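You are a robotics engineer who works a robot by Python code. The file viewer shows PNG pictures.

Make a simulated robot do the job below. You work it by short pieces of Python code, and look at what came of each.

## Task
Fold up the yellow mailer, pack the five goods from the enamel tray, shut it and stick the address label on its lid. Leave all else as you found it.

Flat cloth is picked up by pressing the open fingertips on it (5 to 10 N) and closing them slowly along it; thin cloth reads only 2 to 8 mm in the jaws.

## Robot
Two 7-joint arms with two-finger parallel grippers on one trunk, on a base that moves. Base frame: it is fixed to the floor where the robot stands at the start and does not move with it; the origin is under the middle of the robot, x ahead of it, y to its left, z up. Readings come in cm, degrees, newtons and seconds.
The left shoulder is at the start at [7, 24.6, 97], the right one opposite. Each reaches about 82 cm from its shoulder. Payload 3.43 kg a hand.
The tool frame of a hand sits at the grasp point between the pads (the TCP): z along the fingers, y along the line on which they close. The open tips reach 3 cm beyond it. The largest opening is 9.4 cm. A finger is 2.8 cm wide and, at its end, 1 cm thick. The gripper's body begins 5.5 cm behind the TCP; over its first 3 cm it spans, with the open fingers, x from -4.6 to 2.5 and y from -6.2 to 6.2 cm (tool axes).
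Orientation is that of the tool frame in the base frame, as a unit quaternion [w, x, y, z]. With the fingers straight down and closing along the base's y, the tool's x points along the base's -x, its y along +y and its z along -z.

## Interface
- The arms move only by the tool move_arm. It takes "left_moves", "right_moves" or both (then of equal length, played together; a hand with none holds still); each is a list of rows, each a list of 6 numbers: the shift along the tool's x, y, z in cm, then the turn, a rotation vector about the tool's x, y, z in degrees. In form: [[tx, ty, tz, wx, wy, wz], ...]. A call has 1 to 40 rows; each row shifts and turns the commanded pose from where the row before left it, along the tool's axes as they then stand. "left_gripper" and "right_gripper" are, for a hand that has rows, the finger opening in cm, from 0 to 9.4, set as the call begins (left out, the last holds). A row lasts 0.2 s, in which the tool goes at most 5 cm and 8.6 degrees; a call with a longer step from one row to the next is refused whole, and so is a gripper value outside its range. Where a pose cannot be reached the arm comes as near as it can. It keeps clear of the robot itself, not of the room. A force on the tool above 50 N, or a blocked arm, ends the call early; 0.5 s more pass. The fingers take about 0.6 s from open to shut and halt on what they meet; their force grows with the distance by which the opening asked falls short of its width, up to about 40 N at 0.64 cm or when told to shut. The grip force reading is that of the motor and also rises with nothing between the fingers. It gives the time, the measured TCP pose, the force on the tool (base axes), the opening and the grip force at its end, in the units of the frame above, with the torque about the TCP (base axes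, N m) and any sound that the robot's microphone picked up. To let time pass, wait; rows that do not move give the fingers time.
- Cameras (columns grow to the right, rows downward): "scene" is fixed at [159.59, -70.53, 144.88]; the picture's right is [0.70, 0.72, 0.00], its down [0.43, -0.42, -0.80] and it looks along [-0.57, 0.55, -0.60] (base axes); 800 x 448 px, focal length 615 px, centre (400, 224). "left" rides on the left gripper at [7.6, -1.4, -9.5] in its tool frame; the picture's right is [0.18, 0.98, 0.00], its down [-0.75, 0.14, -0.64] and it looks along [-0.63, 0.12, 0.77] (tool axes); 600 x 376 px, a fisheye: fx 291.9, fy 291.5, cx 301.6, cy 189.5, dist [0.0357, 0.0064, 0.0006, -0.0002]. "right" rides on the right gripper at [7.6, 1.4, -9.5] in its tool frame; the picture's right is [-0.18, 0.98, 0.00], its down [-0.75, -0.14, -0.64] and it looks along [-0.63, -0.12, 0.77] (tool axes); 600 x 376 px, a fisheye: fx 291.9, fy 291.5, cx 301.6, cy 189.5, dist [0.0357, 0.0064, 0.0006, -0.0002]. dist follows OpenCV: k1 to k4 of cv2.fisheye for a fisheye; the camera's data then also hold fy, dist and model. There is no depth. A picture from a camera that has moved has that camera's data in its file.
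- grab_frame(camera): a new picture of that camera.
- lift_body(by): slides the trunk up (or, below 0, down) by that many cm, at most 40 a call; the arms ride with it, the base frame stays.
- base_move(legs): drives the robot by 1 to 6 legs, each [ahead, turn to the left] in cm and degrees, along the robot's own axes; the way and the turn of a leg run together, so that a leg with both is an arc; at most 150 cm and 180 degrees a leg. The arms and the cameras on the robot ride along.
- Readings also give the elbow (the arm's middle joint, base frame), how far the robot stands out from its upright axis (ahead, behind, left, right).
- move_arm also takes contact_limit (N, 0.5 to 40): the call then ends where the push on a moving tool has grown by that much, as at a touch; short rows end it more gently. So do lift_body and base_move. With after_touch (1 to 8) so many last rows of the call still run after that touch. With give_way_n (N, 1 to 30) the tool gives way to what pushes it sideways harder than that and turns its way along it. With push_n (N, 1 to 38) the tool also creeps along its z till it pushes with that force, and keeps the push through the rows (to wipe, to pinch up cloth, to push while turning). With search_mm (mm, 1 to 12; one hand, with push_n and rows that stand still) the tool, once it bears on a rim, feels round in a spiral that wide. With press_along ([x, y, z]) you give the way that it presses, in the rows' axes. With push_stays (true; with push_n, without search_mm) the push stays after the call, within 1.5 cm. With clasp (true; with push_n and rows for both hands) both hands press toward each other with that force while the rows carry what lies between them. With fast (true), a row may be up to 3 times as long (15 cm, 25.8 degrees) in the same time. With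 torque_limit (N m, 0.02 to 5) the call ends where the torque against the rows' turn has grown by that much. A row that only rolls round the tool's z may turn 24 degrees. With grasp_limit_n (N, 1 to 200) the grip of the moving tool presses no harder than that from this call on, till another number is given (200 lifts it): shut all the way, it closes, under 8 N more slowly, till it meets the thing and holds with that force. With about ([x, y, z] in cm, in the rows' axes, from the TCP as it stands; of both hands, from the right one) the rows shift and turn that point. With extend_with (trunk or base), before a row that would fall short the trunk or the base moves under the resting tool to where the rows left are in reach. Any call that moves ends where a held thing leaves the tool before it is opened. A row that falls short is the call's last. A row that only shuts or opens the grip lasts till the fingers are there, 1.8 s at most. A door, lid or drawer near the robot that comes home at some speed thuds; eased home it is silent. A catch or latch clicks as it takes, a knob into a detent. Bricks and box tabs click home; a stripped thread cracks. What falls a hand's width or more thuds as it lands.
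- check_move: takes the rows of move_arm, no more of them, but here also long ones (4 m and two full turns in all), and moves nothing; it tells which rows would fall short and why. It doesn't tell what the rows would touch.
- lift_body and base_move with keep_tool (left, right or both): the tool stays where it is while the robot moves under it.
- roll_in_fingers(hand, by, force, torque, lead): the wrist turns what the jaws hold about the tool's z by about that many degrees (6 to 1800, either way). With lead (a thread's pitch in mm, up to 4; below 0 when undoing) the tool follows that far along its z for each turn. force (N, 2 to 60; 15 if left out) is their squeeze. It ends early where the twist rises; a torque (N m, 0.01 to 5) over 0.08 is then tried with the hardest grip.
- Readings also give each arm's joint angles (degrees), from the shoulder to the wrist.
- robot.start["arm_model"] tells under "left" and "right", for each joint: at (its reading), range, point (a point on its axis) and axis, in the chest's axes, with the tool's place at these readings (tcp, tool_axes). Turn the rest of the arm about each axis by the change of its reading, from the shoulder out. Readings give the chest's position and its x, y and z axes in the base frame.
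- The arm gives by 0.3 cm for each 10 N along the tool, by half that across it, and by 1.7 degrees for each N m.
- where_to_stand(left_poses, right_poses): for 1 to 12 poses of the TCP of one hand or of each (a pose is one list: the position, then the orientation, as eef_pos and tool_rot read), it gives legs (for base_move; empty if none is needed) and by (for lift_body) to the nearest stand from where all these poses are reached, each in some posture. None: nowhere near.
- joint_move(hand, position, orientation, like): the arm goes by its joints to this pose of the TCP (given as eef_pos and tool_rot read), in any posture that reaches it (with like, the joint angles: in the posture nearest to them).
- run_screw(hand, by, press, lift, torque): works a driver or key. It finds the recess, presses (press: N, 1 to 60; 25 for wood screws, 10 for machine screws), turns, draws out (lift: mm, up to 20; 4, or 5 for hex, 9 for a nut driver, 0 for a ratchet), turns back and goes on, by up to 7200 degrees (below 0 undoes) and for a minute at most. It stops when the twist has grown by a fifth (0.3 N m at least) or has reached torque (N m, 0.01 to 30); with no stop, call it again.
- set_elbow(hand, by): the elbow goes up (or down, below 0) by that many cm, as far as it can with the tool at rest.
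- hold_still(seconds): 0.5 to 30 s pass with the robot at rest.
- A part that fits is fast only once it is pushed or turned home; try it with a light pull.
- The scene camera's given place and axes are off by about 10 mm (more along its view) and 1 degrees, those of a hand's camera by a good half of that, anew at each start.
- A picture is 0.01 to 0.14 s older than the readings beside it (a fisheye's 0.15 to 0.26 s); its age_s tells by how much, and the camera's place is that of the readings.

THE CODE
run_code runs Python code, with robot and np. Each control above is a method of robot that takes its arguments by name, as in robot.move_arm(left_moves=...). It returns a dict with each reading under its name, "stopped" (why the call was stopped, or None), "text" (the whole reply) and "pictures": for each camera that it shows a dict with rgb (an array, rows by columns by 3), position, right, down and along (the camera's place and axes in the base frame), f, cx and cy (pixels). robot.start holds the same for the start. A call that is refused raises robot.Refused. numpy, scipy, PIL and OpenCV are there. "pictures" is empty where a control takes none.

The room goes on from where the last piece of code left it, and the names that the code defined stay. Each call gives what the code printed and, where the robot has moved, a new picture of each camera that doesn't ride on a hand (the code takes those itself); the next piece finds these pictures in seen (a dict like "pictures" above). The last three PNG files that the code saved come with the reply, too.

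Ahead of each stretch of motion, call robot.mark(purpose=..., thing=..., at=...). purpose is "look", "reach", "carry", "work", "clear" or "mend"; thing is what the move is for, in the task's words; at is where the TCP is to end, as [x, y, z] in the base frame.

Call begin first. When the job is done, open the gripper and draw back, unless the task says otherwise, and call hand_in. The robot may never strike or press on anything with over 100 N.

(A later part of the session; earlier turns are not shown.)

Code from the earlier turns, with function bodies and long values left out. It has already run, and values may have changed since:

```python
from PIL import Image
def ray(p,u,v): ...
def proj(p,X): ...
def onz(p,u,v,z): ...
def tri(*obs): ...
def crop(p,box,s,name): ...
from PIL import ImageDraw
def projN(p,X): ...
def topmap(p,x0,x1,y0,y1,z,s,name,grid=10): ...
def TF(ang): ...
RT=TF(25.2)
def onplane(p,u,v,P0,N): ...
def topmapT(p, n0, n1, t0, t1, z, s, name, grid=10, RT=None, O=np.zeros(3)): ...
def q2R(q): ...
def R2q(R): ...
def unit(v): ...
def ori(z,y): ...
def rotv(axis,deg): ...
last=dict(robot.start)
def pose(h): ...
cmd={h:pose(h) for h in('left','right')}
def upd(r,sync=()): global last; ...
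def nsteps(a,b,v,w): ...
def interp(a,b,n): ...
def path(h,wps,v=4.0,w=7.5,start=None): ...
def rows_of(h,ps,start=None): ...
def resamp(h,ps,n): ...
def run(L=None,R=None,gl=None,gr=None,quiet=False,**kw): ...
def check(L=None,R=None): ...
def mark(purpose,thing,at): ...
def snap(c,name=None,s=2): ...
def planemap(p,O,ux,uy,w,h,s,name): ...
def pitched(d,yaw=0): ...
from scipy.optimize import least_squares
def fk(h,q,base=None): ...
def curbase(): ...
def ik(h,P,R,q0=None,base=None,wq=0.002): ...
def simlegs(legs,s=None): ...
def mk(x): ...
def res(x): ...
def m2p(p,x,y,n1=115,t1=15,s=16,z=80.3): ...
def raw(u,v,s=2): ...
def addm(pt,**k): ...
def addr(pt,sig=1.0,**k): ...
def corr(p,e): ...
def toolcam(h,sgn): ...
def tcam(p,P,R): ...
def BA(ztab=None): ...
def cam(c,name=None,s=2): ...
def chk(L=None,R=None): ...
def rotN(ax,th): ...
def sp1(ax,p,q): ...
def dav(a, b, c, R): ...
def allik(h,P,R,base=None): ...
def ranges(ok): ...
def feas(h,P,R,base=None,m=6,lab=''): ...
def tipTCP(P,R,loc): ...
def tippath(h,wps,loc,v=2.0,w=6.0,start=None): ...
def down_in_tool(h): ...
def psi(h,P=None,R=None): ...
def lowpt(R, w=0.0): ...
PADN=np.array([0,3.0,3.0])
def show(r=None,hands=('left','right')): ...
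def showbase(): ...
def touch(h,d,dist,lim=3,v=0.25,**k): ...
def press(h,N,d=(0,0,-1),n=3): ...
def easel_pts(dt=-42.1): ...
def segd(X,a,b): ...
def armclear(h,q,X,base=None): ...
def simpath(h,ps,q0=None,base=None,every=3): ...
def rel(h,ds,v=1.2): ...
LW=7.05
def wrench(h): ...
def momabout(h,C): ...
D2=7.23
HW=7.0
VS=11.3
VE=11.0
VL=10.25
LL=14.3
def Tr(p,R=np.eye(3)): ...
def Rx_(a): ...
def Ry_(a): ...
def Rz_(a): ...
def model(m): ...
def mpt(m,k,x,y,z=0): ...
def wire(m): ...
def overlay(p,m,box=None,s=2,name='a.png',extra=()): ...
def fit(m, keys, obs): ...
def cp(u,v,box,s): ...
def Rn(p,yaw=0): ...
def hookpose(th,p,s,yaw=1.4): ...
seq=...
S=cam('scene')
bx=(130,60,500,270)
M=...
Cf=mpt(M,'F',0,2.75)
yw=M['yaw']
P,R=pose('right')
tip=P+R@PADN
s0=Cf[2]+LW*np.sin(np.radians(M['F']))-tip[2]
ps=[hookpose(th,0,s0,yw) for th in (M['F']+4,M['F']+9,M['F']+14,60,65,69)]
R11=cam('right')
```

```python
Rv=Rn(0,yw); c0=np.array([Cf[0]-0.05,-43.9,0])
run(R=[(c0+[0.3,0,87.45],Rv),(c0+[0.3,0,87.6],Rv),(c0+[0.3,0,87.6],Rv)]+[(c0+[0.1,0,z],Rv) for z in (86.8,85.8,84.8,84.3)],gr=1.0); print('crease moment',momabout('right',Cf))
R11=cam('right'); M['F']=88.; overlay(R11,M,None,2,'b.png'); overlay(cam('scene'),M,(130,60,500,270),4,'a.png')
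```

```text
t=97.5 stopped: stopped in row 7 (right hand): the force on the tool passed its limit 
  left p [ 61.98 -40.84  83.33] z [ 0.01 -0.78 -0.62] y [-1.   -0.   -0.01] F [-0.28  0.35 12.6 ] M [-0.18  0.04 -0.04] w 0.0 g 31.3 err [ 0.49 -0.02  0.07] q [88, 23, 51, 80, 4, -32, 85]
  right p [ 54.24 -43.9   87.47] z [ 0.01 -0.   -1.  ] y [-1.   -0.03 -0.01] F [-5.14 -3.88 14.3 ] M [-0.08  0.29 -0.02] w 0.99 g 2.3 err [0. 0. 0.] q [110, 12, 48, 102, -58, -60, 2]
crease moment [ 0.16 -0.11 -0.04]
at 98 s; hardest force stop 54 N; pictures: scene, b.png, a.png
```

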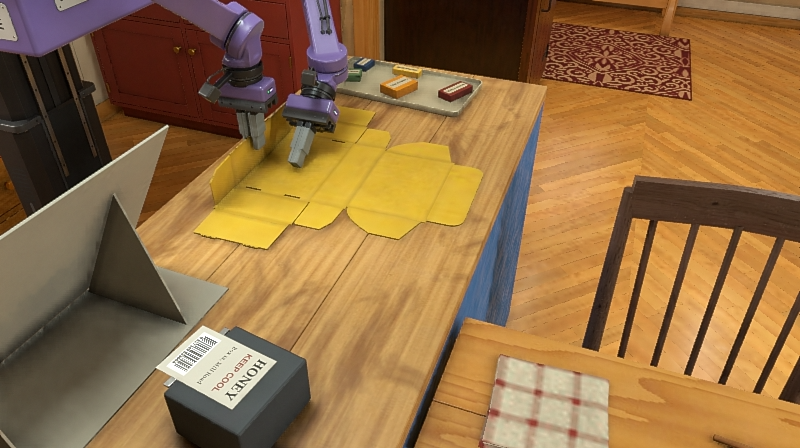

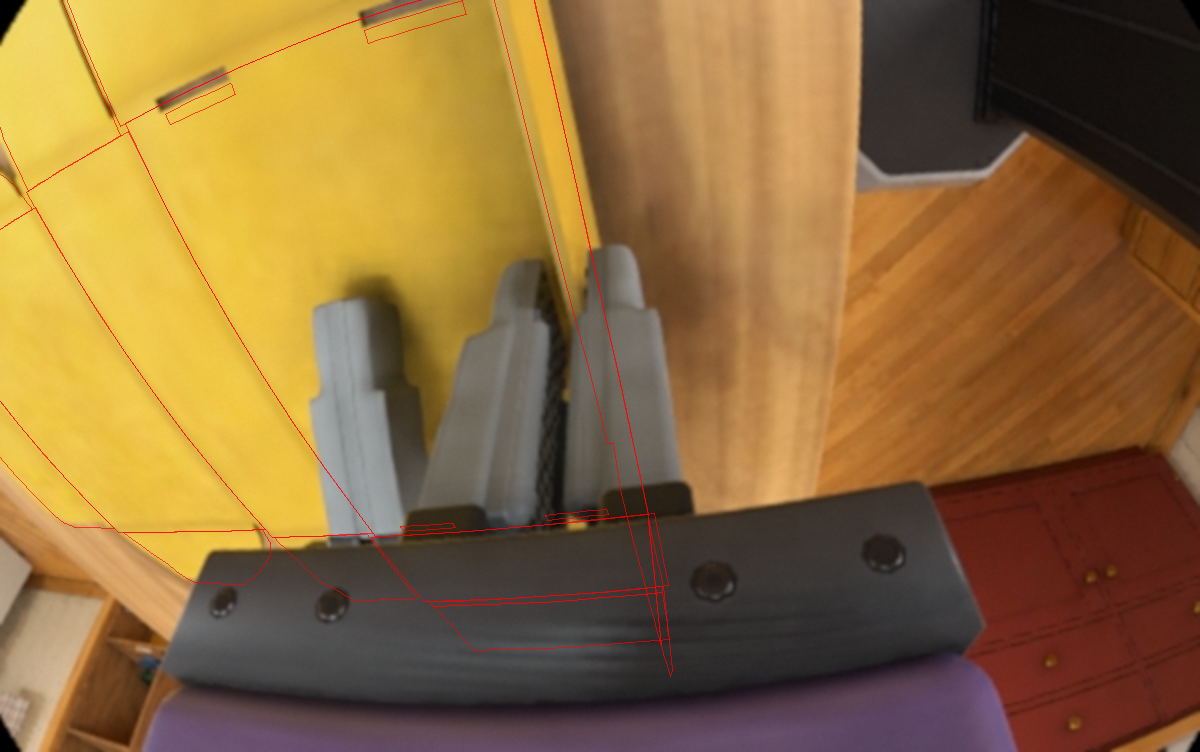

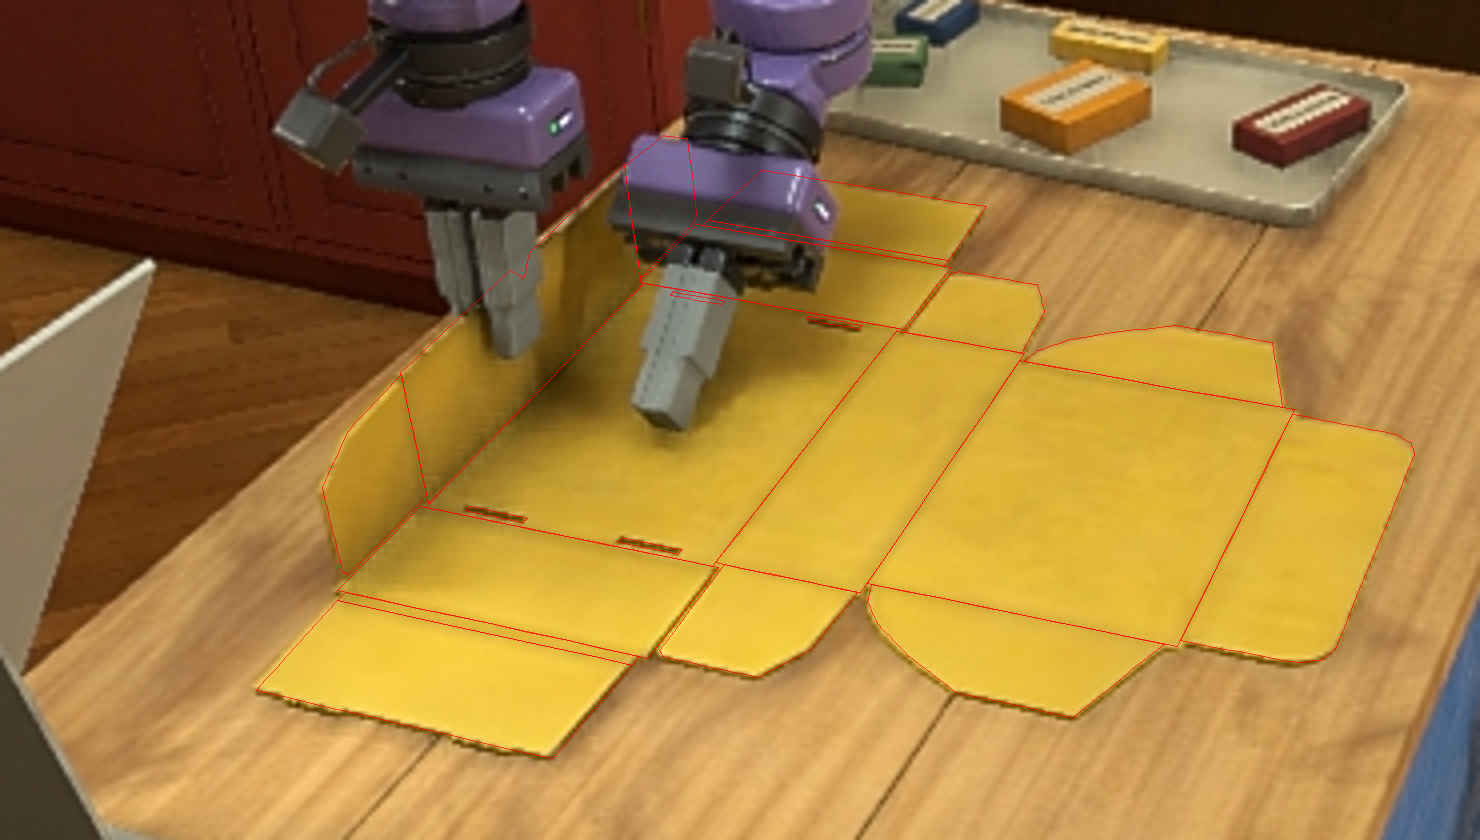

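```python
print(last['text'])
Lx=cam('left','left.png'); crop(R11,(220,90,380,290),6,'b.png'); crop(cam('scene'),(190,50,350,200),8,'a.png')
```

```text
time: 97.5
left_eef_pos: [73.47, -10.56, 83.33]
left_tool_rot: [0.229, 0.76, -0.483, 0.37]
left_ft_force: [-0.4, 0.2, 12.6]
left_wrist_torque: [-0.18, -0.04, -0.04]
left_gripper_width: 0.0
left_grasp_force: 31.3
left_joint angles: [87.9, 23.4, 51.4, 79.9, 3.7, -32.1, 85.0]
left_elbow: [42.71, 12.64, 115.98]
right_eef_pos: [67.77, -16.63, 87.47]
right_tool_rot: [-0.002, 0.853, -0.521, 0.003]
right_ft_force: [-3.0, -5.7, 14.3]
right_wrist_torque: [-0.2, 0.23, -0.02]
right_gripper_width: 0.99
right_grasp_force: 2.3
right_joint angles: [110.3, 12.1, 48.1, 101.7, -58.4, -59.8, 2.2]
right_elbow: [70.74, -42.87, 126.82]
right joints allow a turn about the tool's z of: [190.0, -180.0]
trunk travel left (down, up): [-77.0, 7.0]
robot x, y, heading: [27.0, -33.31, 26.8]
stands out: [57.1, 27.2, 42.0, 35.3]
chest position: [27.02, -33.12, 118.62]
chest axes: [[0.8936, 0.4489, 0.0], [-0.4489, 0.8936, 0.0], [-0.0001, 0.0, 1.0]]
stops so far: 2, the hardest at 54 N
stopped in row 7 (right hand): the force on the tool passed its limit at 54 N (the readings are from after the stop); the commanded pose is now the measured one
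at 98 s; pictures: left.png, b.png, a.png
```

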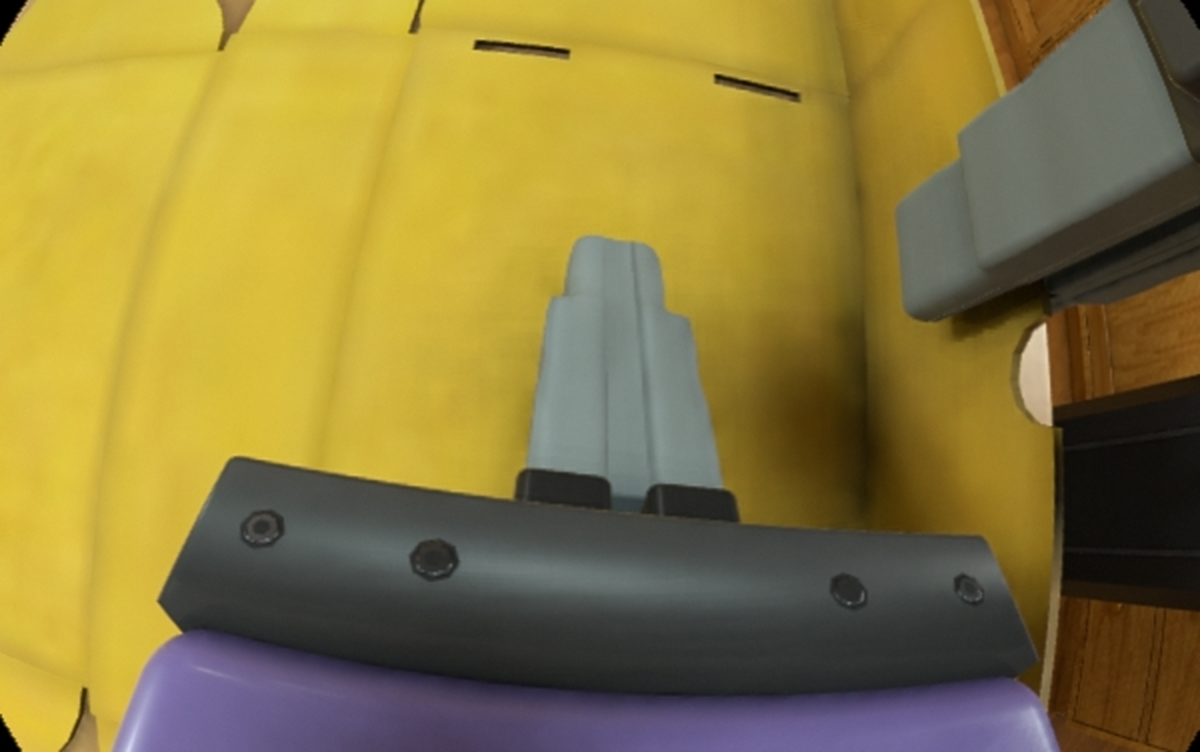

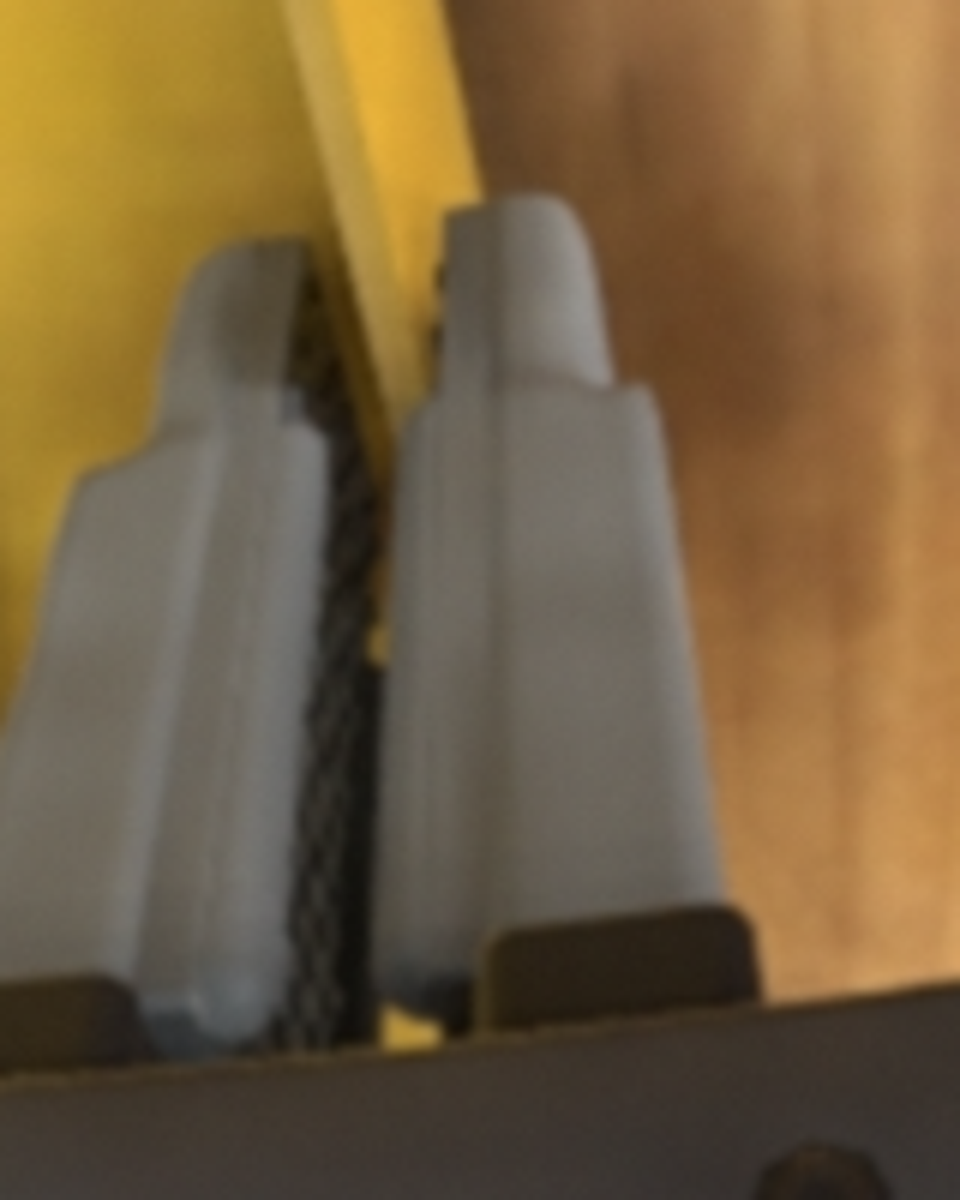

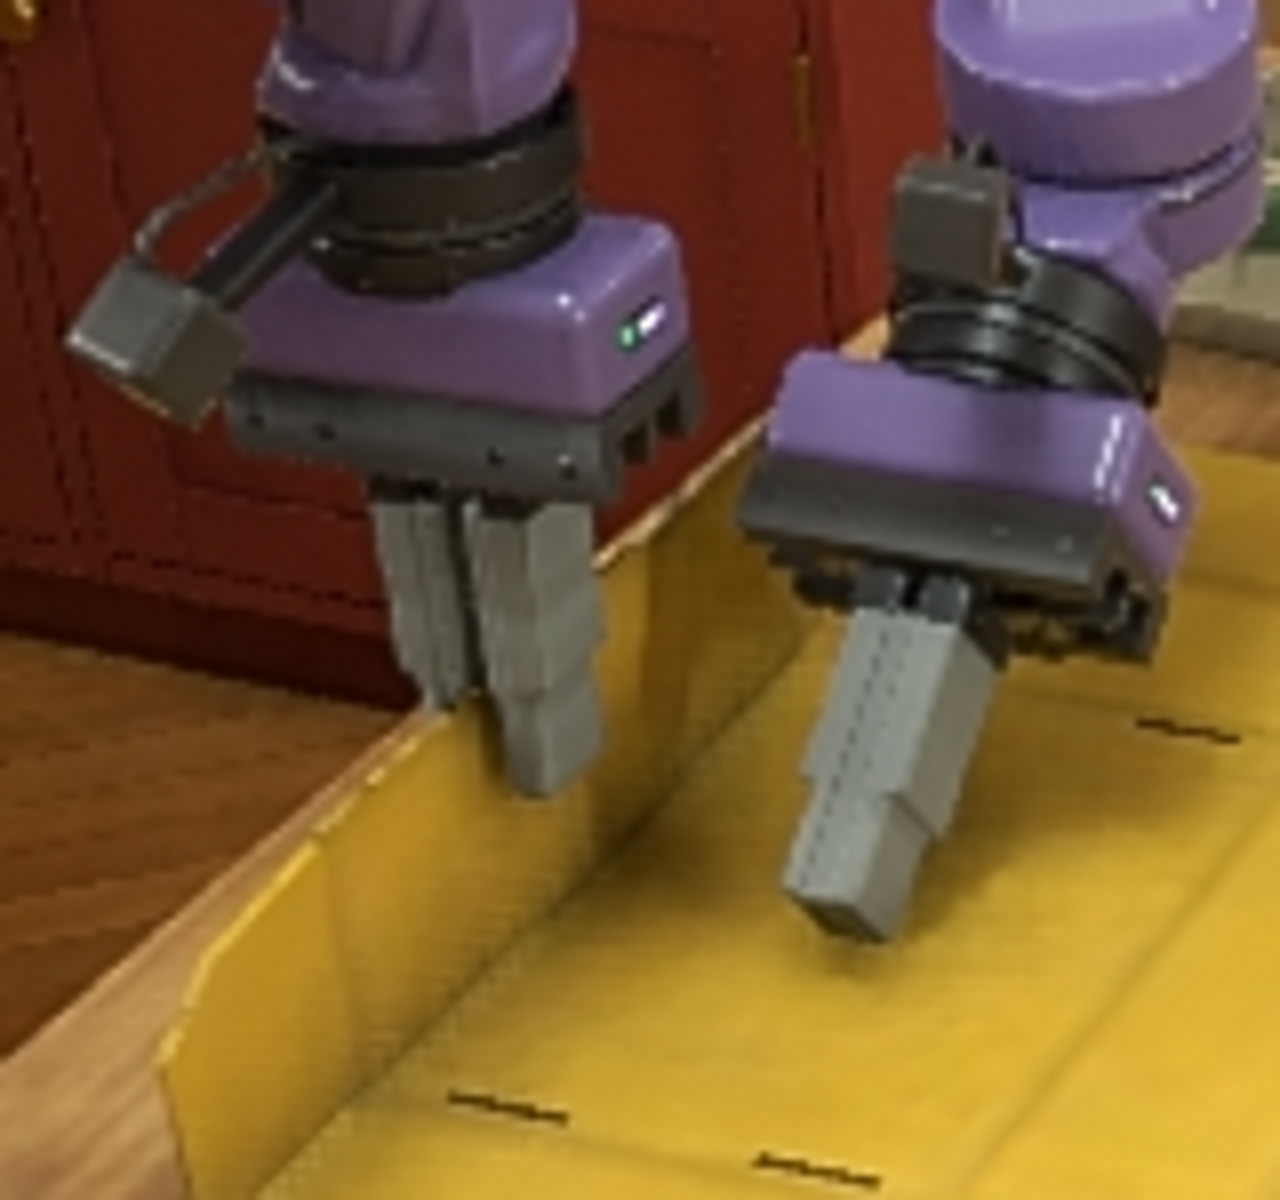

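```python
P,R=pose('right')
gp=(np.array([Cf[0]-0.1,-43.9,P[2]+0.15]),Rv)
run(R=[gp,gp,gp],gr=0,grasp_limit_n=200)
RL=ori([0.15,-0.83,-0.53],[-1,0,0])
psL=path('left',[(cmd['left'][0]+[1,1,2],cmd['left'][1]),(np.array([73,-17,91.]),RL)])
mark('reach','lid of the yellow mailer',psL[-1][0])
run(L=psL)
def hold(s=1.0):
    upd(robot.hold_still(seconds=s)); return last
print('crease moment',momabout('right',Cf))
def about(P0,axis,degs,start):
    return [(P0+rotv(axis,d)@(start[0]-P0),rotv(axis,d)@start[1]) for d in degs]
axF=Rz_(yw)@np.array([0,1.,0])
mark('work','front wall of the yellow mailer',gp[0]+[3,0,-0.7])
ps=about(Cf,axF,[5,11,17,22,25,25,25,25],gp); print(chk(R=ps))
run(R=ps); print('crease moment',momabout('right',Cf))
M['F']=113.; overlay(cam('scene'),M,(130,60,500,270),4,'a.png')
ps=about(Cf,axF,[21,15,9,4,0,0,0,0],gp)
run(R=ps); print('crease moment',momabout('right',Cf))
M['F']=90.; overlay(cam('scene'),M,(130,60,500,270),4,'b.png')
```

```text
t=98.5 stopped: 
  left p [ 61.65 -40.74  83.29] z [ 0.01 -0.78 -0.63] y [-1.   -0.01 -0.01] F [0.35 0.28 8.6 ] M [-0.12  0.    0.01] w 0.0 g 30.7 err [0.16 0.08 0.03] q [88, 23, 51, 80, 4, -32, 85]
  right p [ 53.97 -43.91  87.52] z [ 0.01 -0.   -1.  ] y [-1.   -0.03 -0.01] F [-2.75 -3.02  5.8 ] M [-0.08  0.03 -0.05] w 0.23 g 39.8 err [ 0.02 -0.01 -0.1 ] q [110, 12, 48, 102, -58, -60, 2]
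t=101.3 stopped: 
  left p [ 73.25 -16.89  90.58] z [ 0.15 -0.83 -0.54] y [-0.99 -0.13 -0.08] F [0.49 0.1  0.4 ] M [-0.03 -0.01 -0.01] w 0.0 g 31.3 err [ 0.25  0.11 -0.42] q [86, 38, 58, 51, 18, -72, 87]
  right p [ 53.91 -43.86  87.55] z [ 0.01 -0.   -1.  ] y [-1.   -0.03 -0.01] F [-1.5  -2.72  6.4 ] M [-0.09  0.01 -0.06] w 0.23 g 39.6 err [-0.05  0.04 -0.07] q [110, 12, 48, 102, -59, -60, 3]
crease moment [ 0.1  -0.09 -0.06]
every row is in reach
t=103.0 stopped: 
  left p [ 73.25 -16.9   90.58] z [ 0.15 -0.83 -0.54] y [-0.99 -0.13 -0.08] F [-0.63  0.3   0.6 ] M [ 0.   -0.02 -0.04] w 0.0 g 31.2 err [ 0.25  0.1  -0.42] q [86, 38, 58, 51, 18, -72, 87]
  right p [ 57.09 -43.72  86.94] z [-0.42 -0.02 -0.91] y [-0.91 -0.03  0.42] F [-1.62 -1.34  8.  ] M [-0.17  0.07  0.14] w 0.23 g 39.9 err [-0.03  0.08 -0.03] q [95, 8, 54, 70, -23, -90, -16]
crease moment [-0.09 -0.29  0.1 ]
t=104.7 stopped: 
  left p [ 73.23 -16.92  90.55] z [ 0.15 -0.83 -0.54] y [-0.99 -0.13 -0.08] F [-0.2   0.76 -0.7 ] M [-0.03  0.01  0.  ] w 0.0 g 31.4 err [ 0.23  0.08 -0.45] q [86, 38, 58, 52, 17, -72, 87]
  right p [ 54.09 -43.9   87.55] z [ 0.01 -0.   -1.  ] y [-1.   -0.03 -0.01] F [-0.31 -1.84 11.  ] M [-0.04 -0.1  -0.02] w 0.23 g 40.6 err [ 0.13  0.   -0.07] q [111, 12, 47, 102, -58, -58, 2]
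crease moment [ 0.07 -0.13 -0.02]
at 105 s; pictures: scene, a.png, b.png
```

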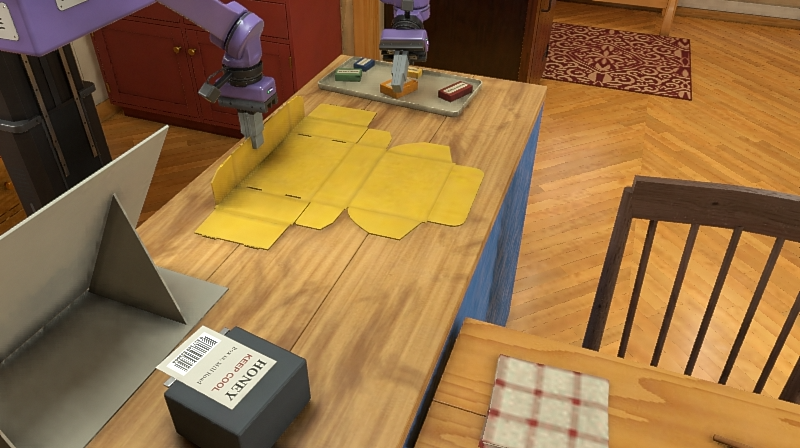

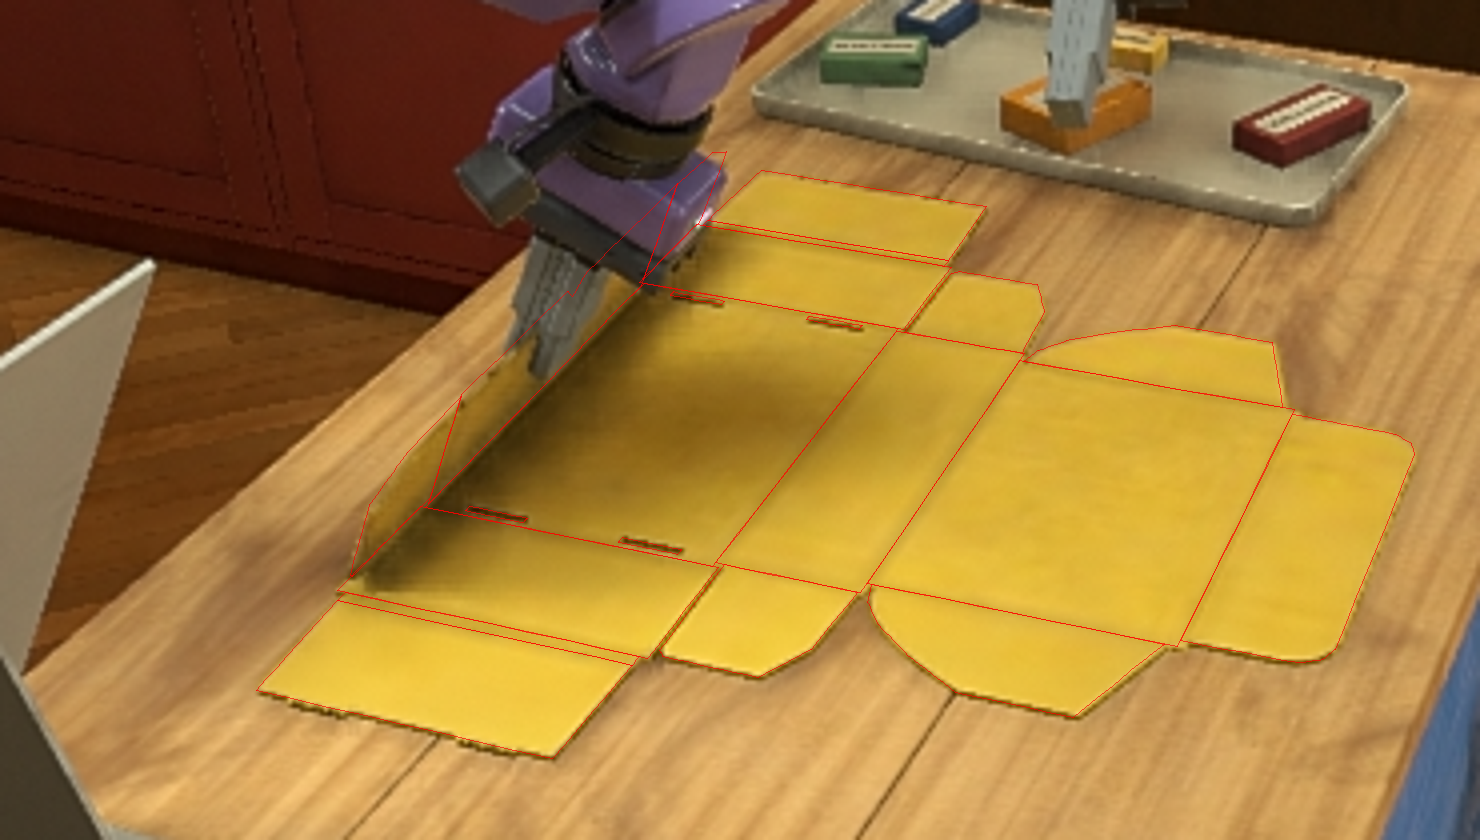

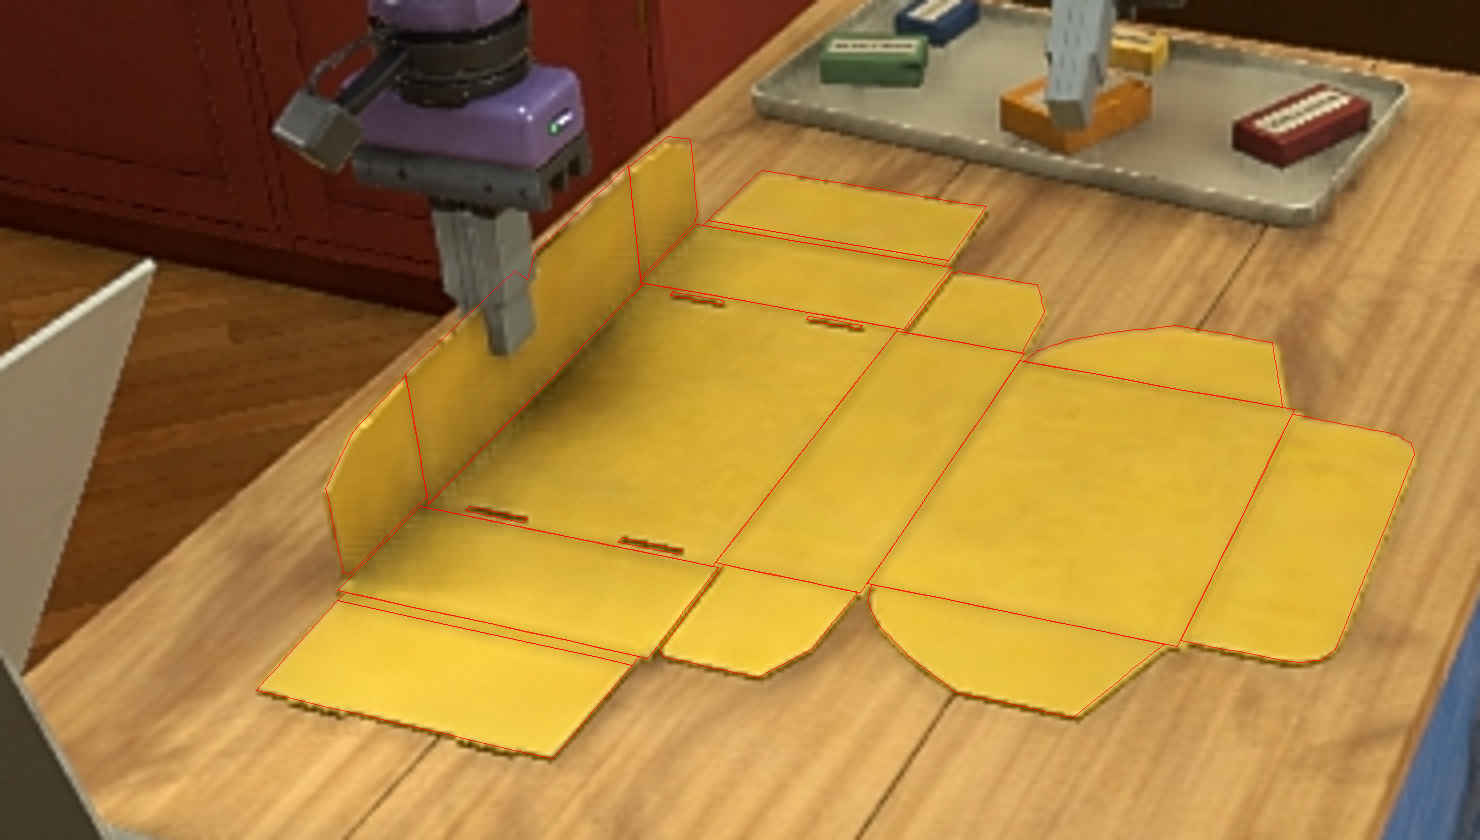

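```python
Cf=Cf+[0.1,0,0]
g1=(gp[0]+[0,0,0.45],gp[1]); C1=Cf+[0,0,0.3]
run(R=[g1]*8,quiet=True); show(hands=('right',)); print('0',momabout('right',C1))
run(R=about(C1,axF,[-4,-8]+[-10]*8,g1),quiet=True); show(hands=('right',)); print('-10',momabout('right',C1))
M['F']=80.; M['n']+=0.1; overlay(cam('scene'),M,(130,60,500,270),4,'b.png')
```

```text
t=106.4 stopped: 
  right p [ 54.02 -43.7   87.49] z [ 0. -0. -1.] y [-1.   -0.03 -0.  ] F [-0.76  0.03  1.  ] M [-0.12 -0.03 -0.03] w 0.23 g 39.9 err [ 0.06  0.2  -0.58] q [110, 12, 48, 102, -59, -59, 2]
0 [-0.12 -0.09 -0.03]
t=108.5 stopped: 
  right p [ 52.63 -43.99  87.45] z [ 0.17  0.01 -0.99] y [-0.99 -0.03 -0.17] F [-0.22 -0.01 -0.2 ] M [-0.07 -0.01  0.  ] w 0.23 g 40.1 err [-0.   -0.04 -0.47] q [116, 8, 43, 111, -75, -51, 18]
-10 [-0.07 -0.03 -0.  ]
at 109 s; pictures: scene, b.png
```

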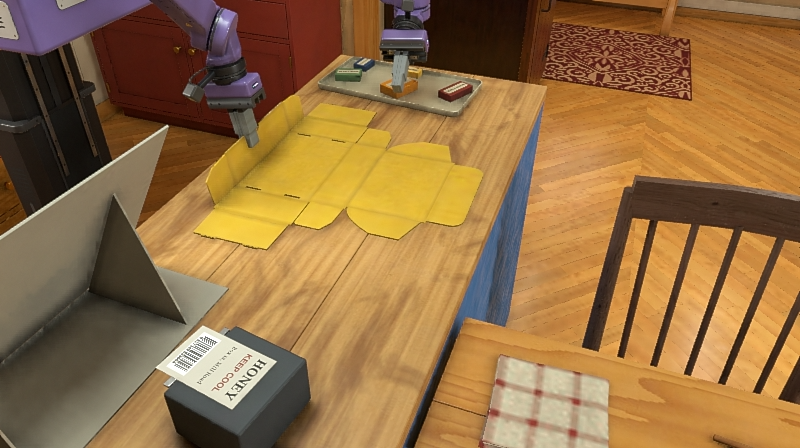

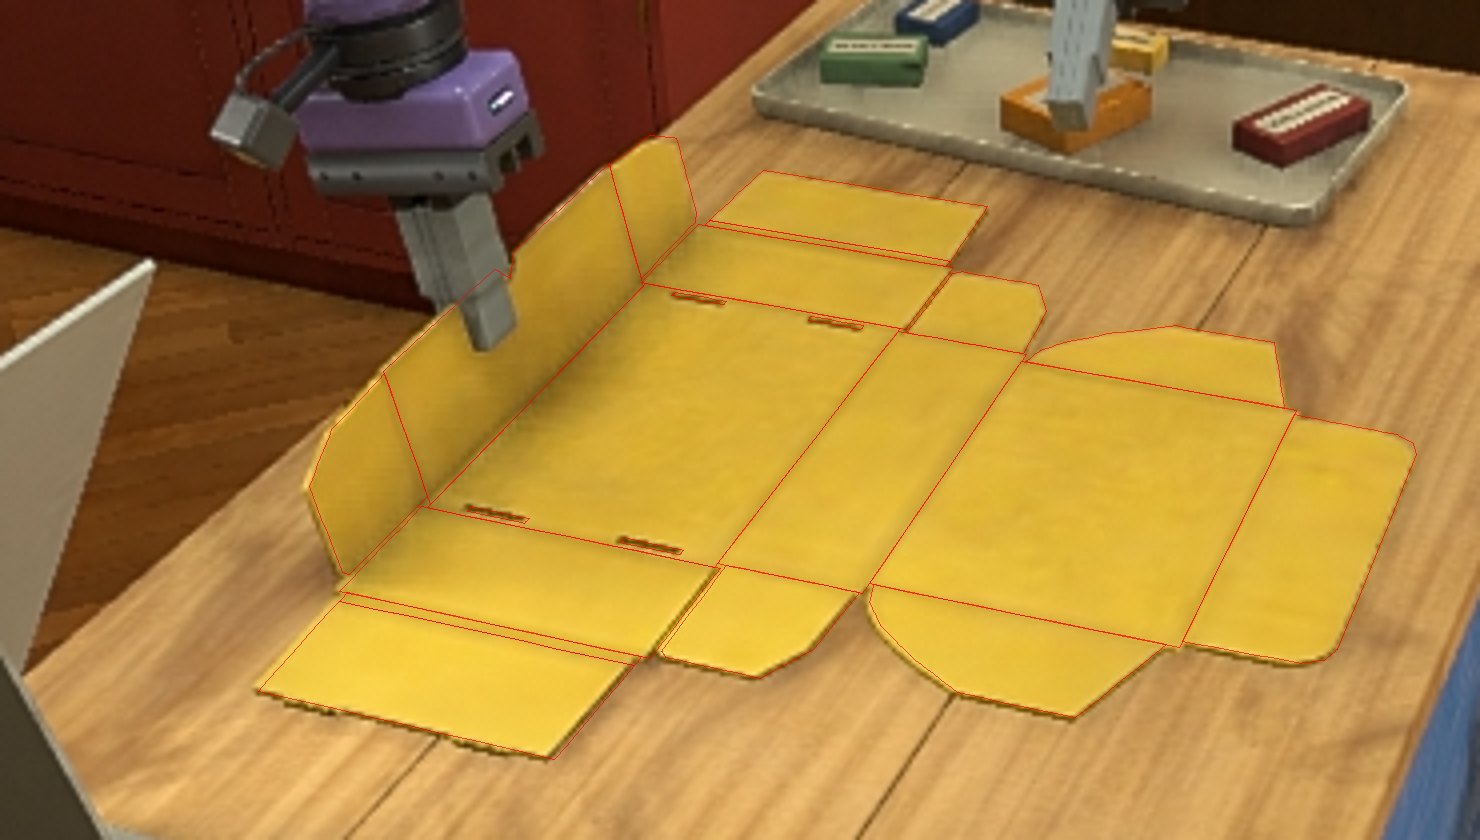

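```python
# re-seat my record of the commanded pose on the measured one (hand unloaded)
cmd['right']=(pose('right')[0],cmd['right'][1])
Rv=Rn(0,0); Cn=np.array([47.2,-43.9,80.15]); HG=7.42
gp=(Cn+[-0.12,0,HG],Rv); axF=np.array([0,1.,0])
a=about(Cn,axF,[-8],gp)[0]
ps=path('right',[(a[0]+[0,0,0.25],a[1])],v=2)+about(Cn,axF,[-1,7,15,23,31,38,43]+[43]*5,gp)
t1=chk(R=ps); print(t1); simpath('right',ps,every=4)
if 'every' in t1:
    run(R=ps,quiet=True); show(hands=('right',)); print(momabout('right',Cn))
    M.update(F=133.,n=47.2+D2-0.05,yaw=0.,t=-40.95); overlay(cam('scene'),M,(130,60,500,270),4,'a.png')
    ps=about(Cn+[0,0,0.1],axF,[37,29,21,13,6]+[0]*7,(gp[0]+[0,0,0.1],Rv))
    run(R=ps,quiet=True); show(hands=('right',)); print(momabout('right',Cn))
    M.update(F=90.); overlay(cam('scene'),M,(130,60,500,270),4,'b.png')
```

```text
every row is in reach
right 0 [ 50.99 -43.96  87.52] e0.00 [117.   8.  43. 114. -76. -50.  22.] elb [ 45. -67. 130.] easel 23.4
right 4 [ 46.95 -43.9   87.57] e0.00 [115.  11.  46. 116. -67. -54.  18.] elb [ 45. -68. 129.] easel 23.7
right 8 [ 50.92 -43.9   86.57] e0.00 [ 96.  13.  55.  83. -24. -87. -10.] elb [ 47. -69. 120.] easel 16.2
right 12 [ 52.17 -43.9   85.66] e0.00 [  88.    7.   56.   66.   -9. -104.  -12.] elb [ 47. -66. 117.] easel 15.5
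right 15 [ 52.17 -43.9   85.66] e0.00 [  88.    7.   56.   66.   -9. -104.  -12.] elb [ 47. -66. 117.] easel 15.5
min easel clearance 15.5
t=111.8 stopped: 
  right p [ 52.14 -43.84  85.7 ] z [-0.67  0.   -0.74] y [-0.74 -0.    0.67] F [0.26 0.32 0.9 ] M [-0.   -0.17 -0.04] w 0.23 g 40.0 err [-0.04  0.06  0.04] q [90, 6, 53, 67, -7, -102, -14]
[-0.02 -0.2  -0.02]
t=114.3 stopped: 
  right p [ 47.04 -43.84  87.67] z [ 0.    0.01 -1.  ] y [-1.  0. -0.] F [-0.31 -0.19  0.6 ] M [ 0.12 -0.03  0.02] w 0.23 g 39.8 err [-0.04  0.06  0.  ] q [118, 9, 44, 116, -63, -50, 15]
[ 0.13 -0.06  0.02]
at 114 s; pictures: scene, a.png, b.png
```

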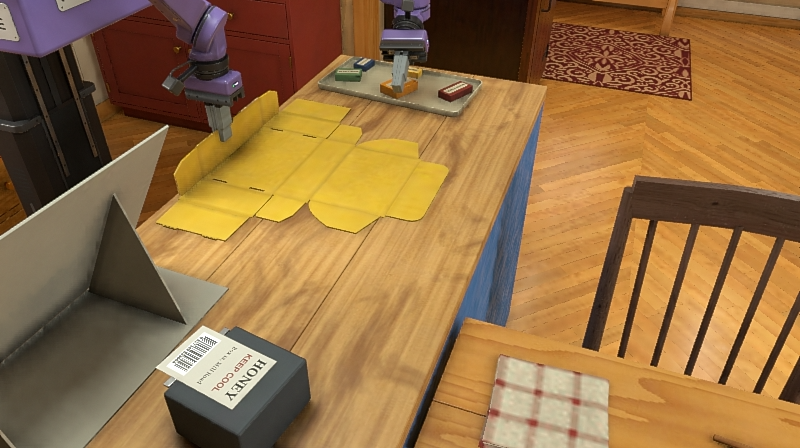

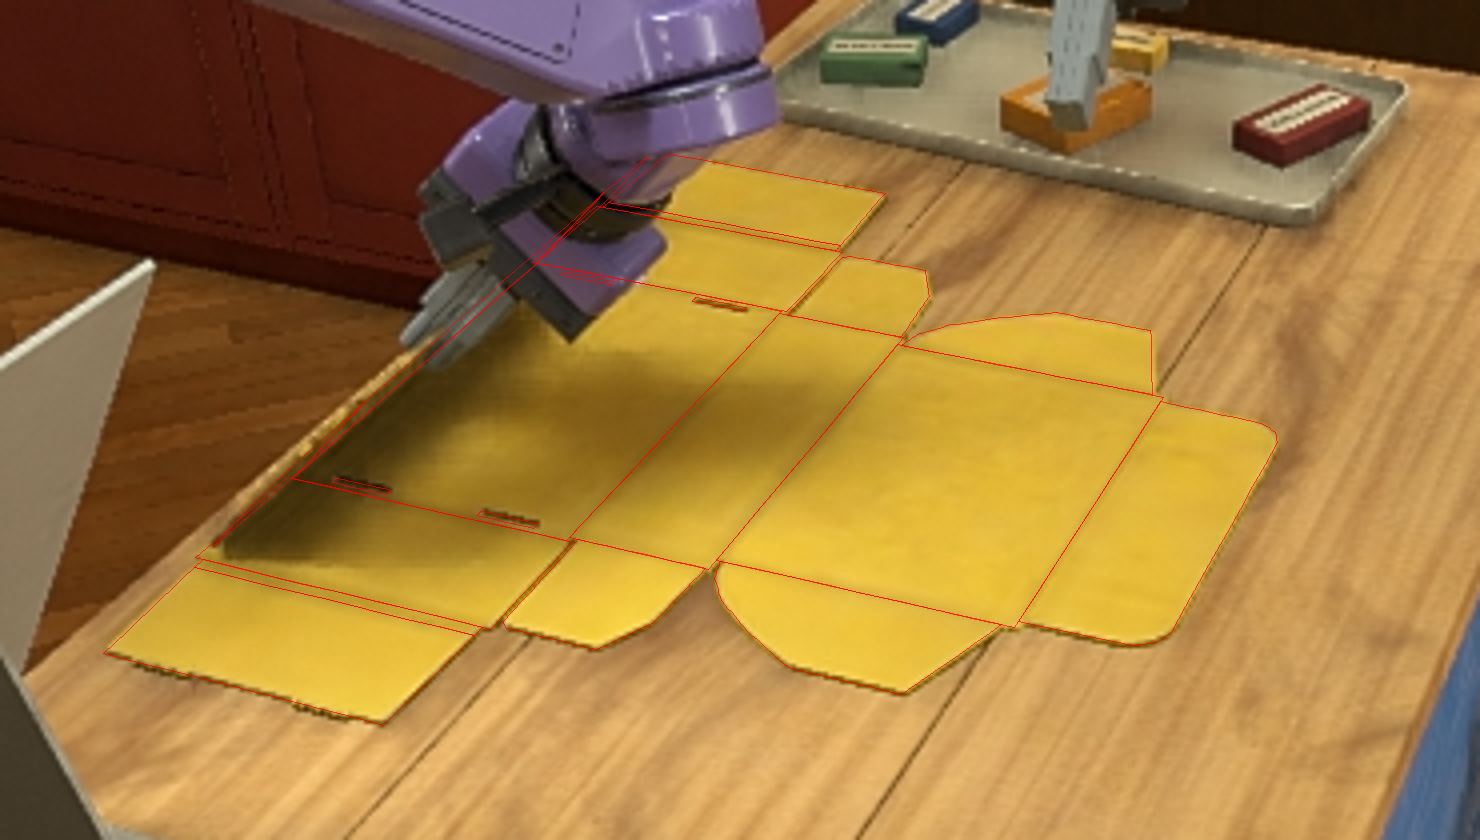

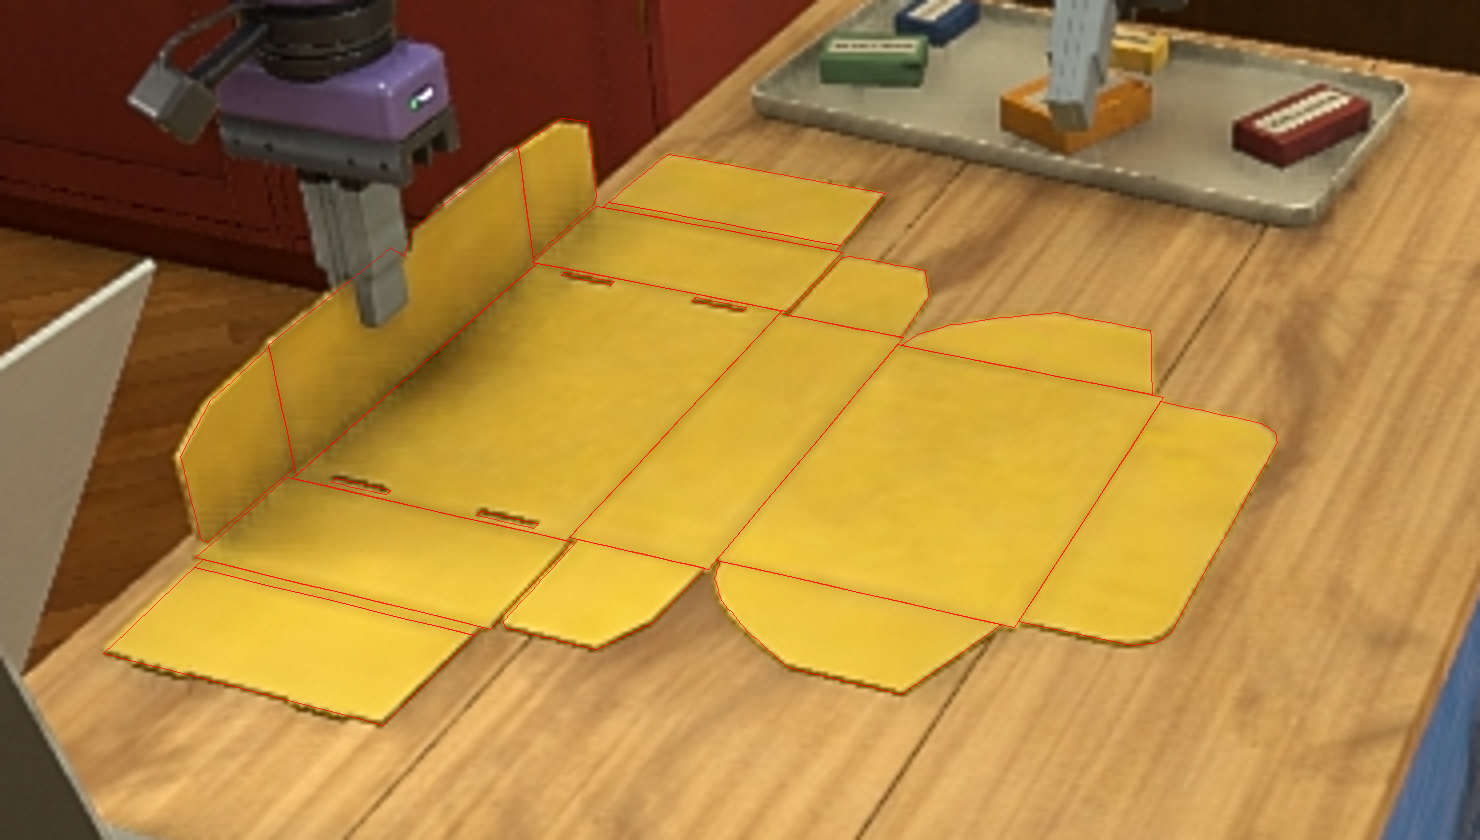

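```python
def avgw(h,n=12):
    Fs=[];Ms=[]
    for i in range(n):
        r=robot.grab_frame(camera='scene')
        if h+'_ft_force' not in r: print(r.keys()); return
        Fs.append(r[h+'_ft_force']); Ms.append(r[h+'_wrist_torque'])
    Fs=np.array(Fs)@RT; Ms=np.array(Ms)@RT
    print(h,'F',Fs.mean(0),Fs.std(0),'M',np.round(Ms.mean(0),3).tolist(),Ms.std(0),r.get('time')); return Fs.mean(0),Ms.mean(0)
w=avgw('right',20); avgw('left',20)
if w: print(np.round(w[1]+np.cross((pose('right')[0]-Cn)/100,w[0]),3).tolist())
```

```text
dict_keys(['stopped', 'text', 'taken', 'pictures'])
dict_keys(['stopped', 'text', 'taken', 'pictures'])
at 114 s; pictures: none, as the robot has not moved
```

```python
r=robot.check_move(right_moves=[[0,0,0,0,0,0]]); print(r.keys())
def avgw(h,C,n=3,s=0.5):
    Fs=[];Ms=[]
    for i in range(n):
        hold(s); F,Mo=wrench(h); Fs.append(F); Ms.append(Mo)
    F,Mo=np.mean(Fs,0),np.mean(Ms,0); print(np.c_[Fs,Ms]); print('about crease',np.round(Mo+np.cross((pose(h)[0]-C)/100,F),3).tolist())
avgw('right',Cn,3)
```

```text
dict_keys(['stopped', 'text', 'every row is in reach', 'pictures'])
[[ 0.17  0.36 -0.6   0.09 -0.04  0.04]
 [-1.11 -0.47 -0.1   0.09 -0.01  0.03]
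 [-0.83 -0.82 -0.5   0.09 -0.01  0.07]]
about crease [0.113, -0.065, 0.048]
at 116 s; pictures: scene
```

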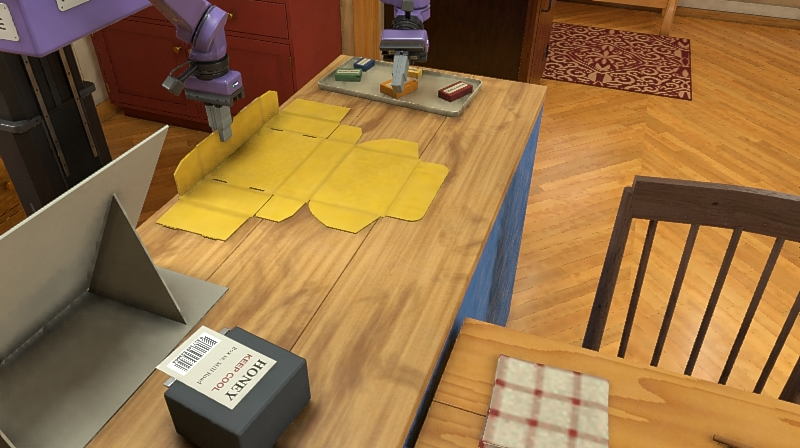

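```python
from matplotlib.path import Path as MPath
```

```text
Traceback (most recent call last):
  File "code52", line 2, in <module>
    from matplotlib.path import Path as MPath
ModuleNotFoundError: No module named 'matplotlib'
at 116 s; pictures: none, as the robot has not moved
```

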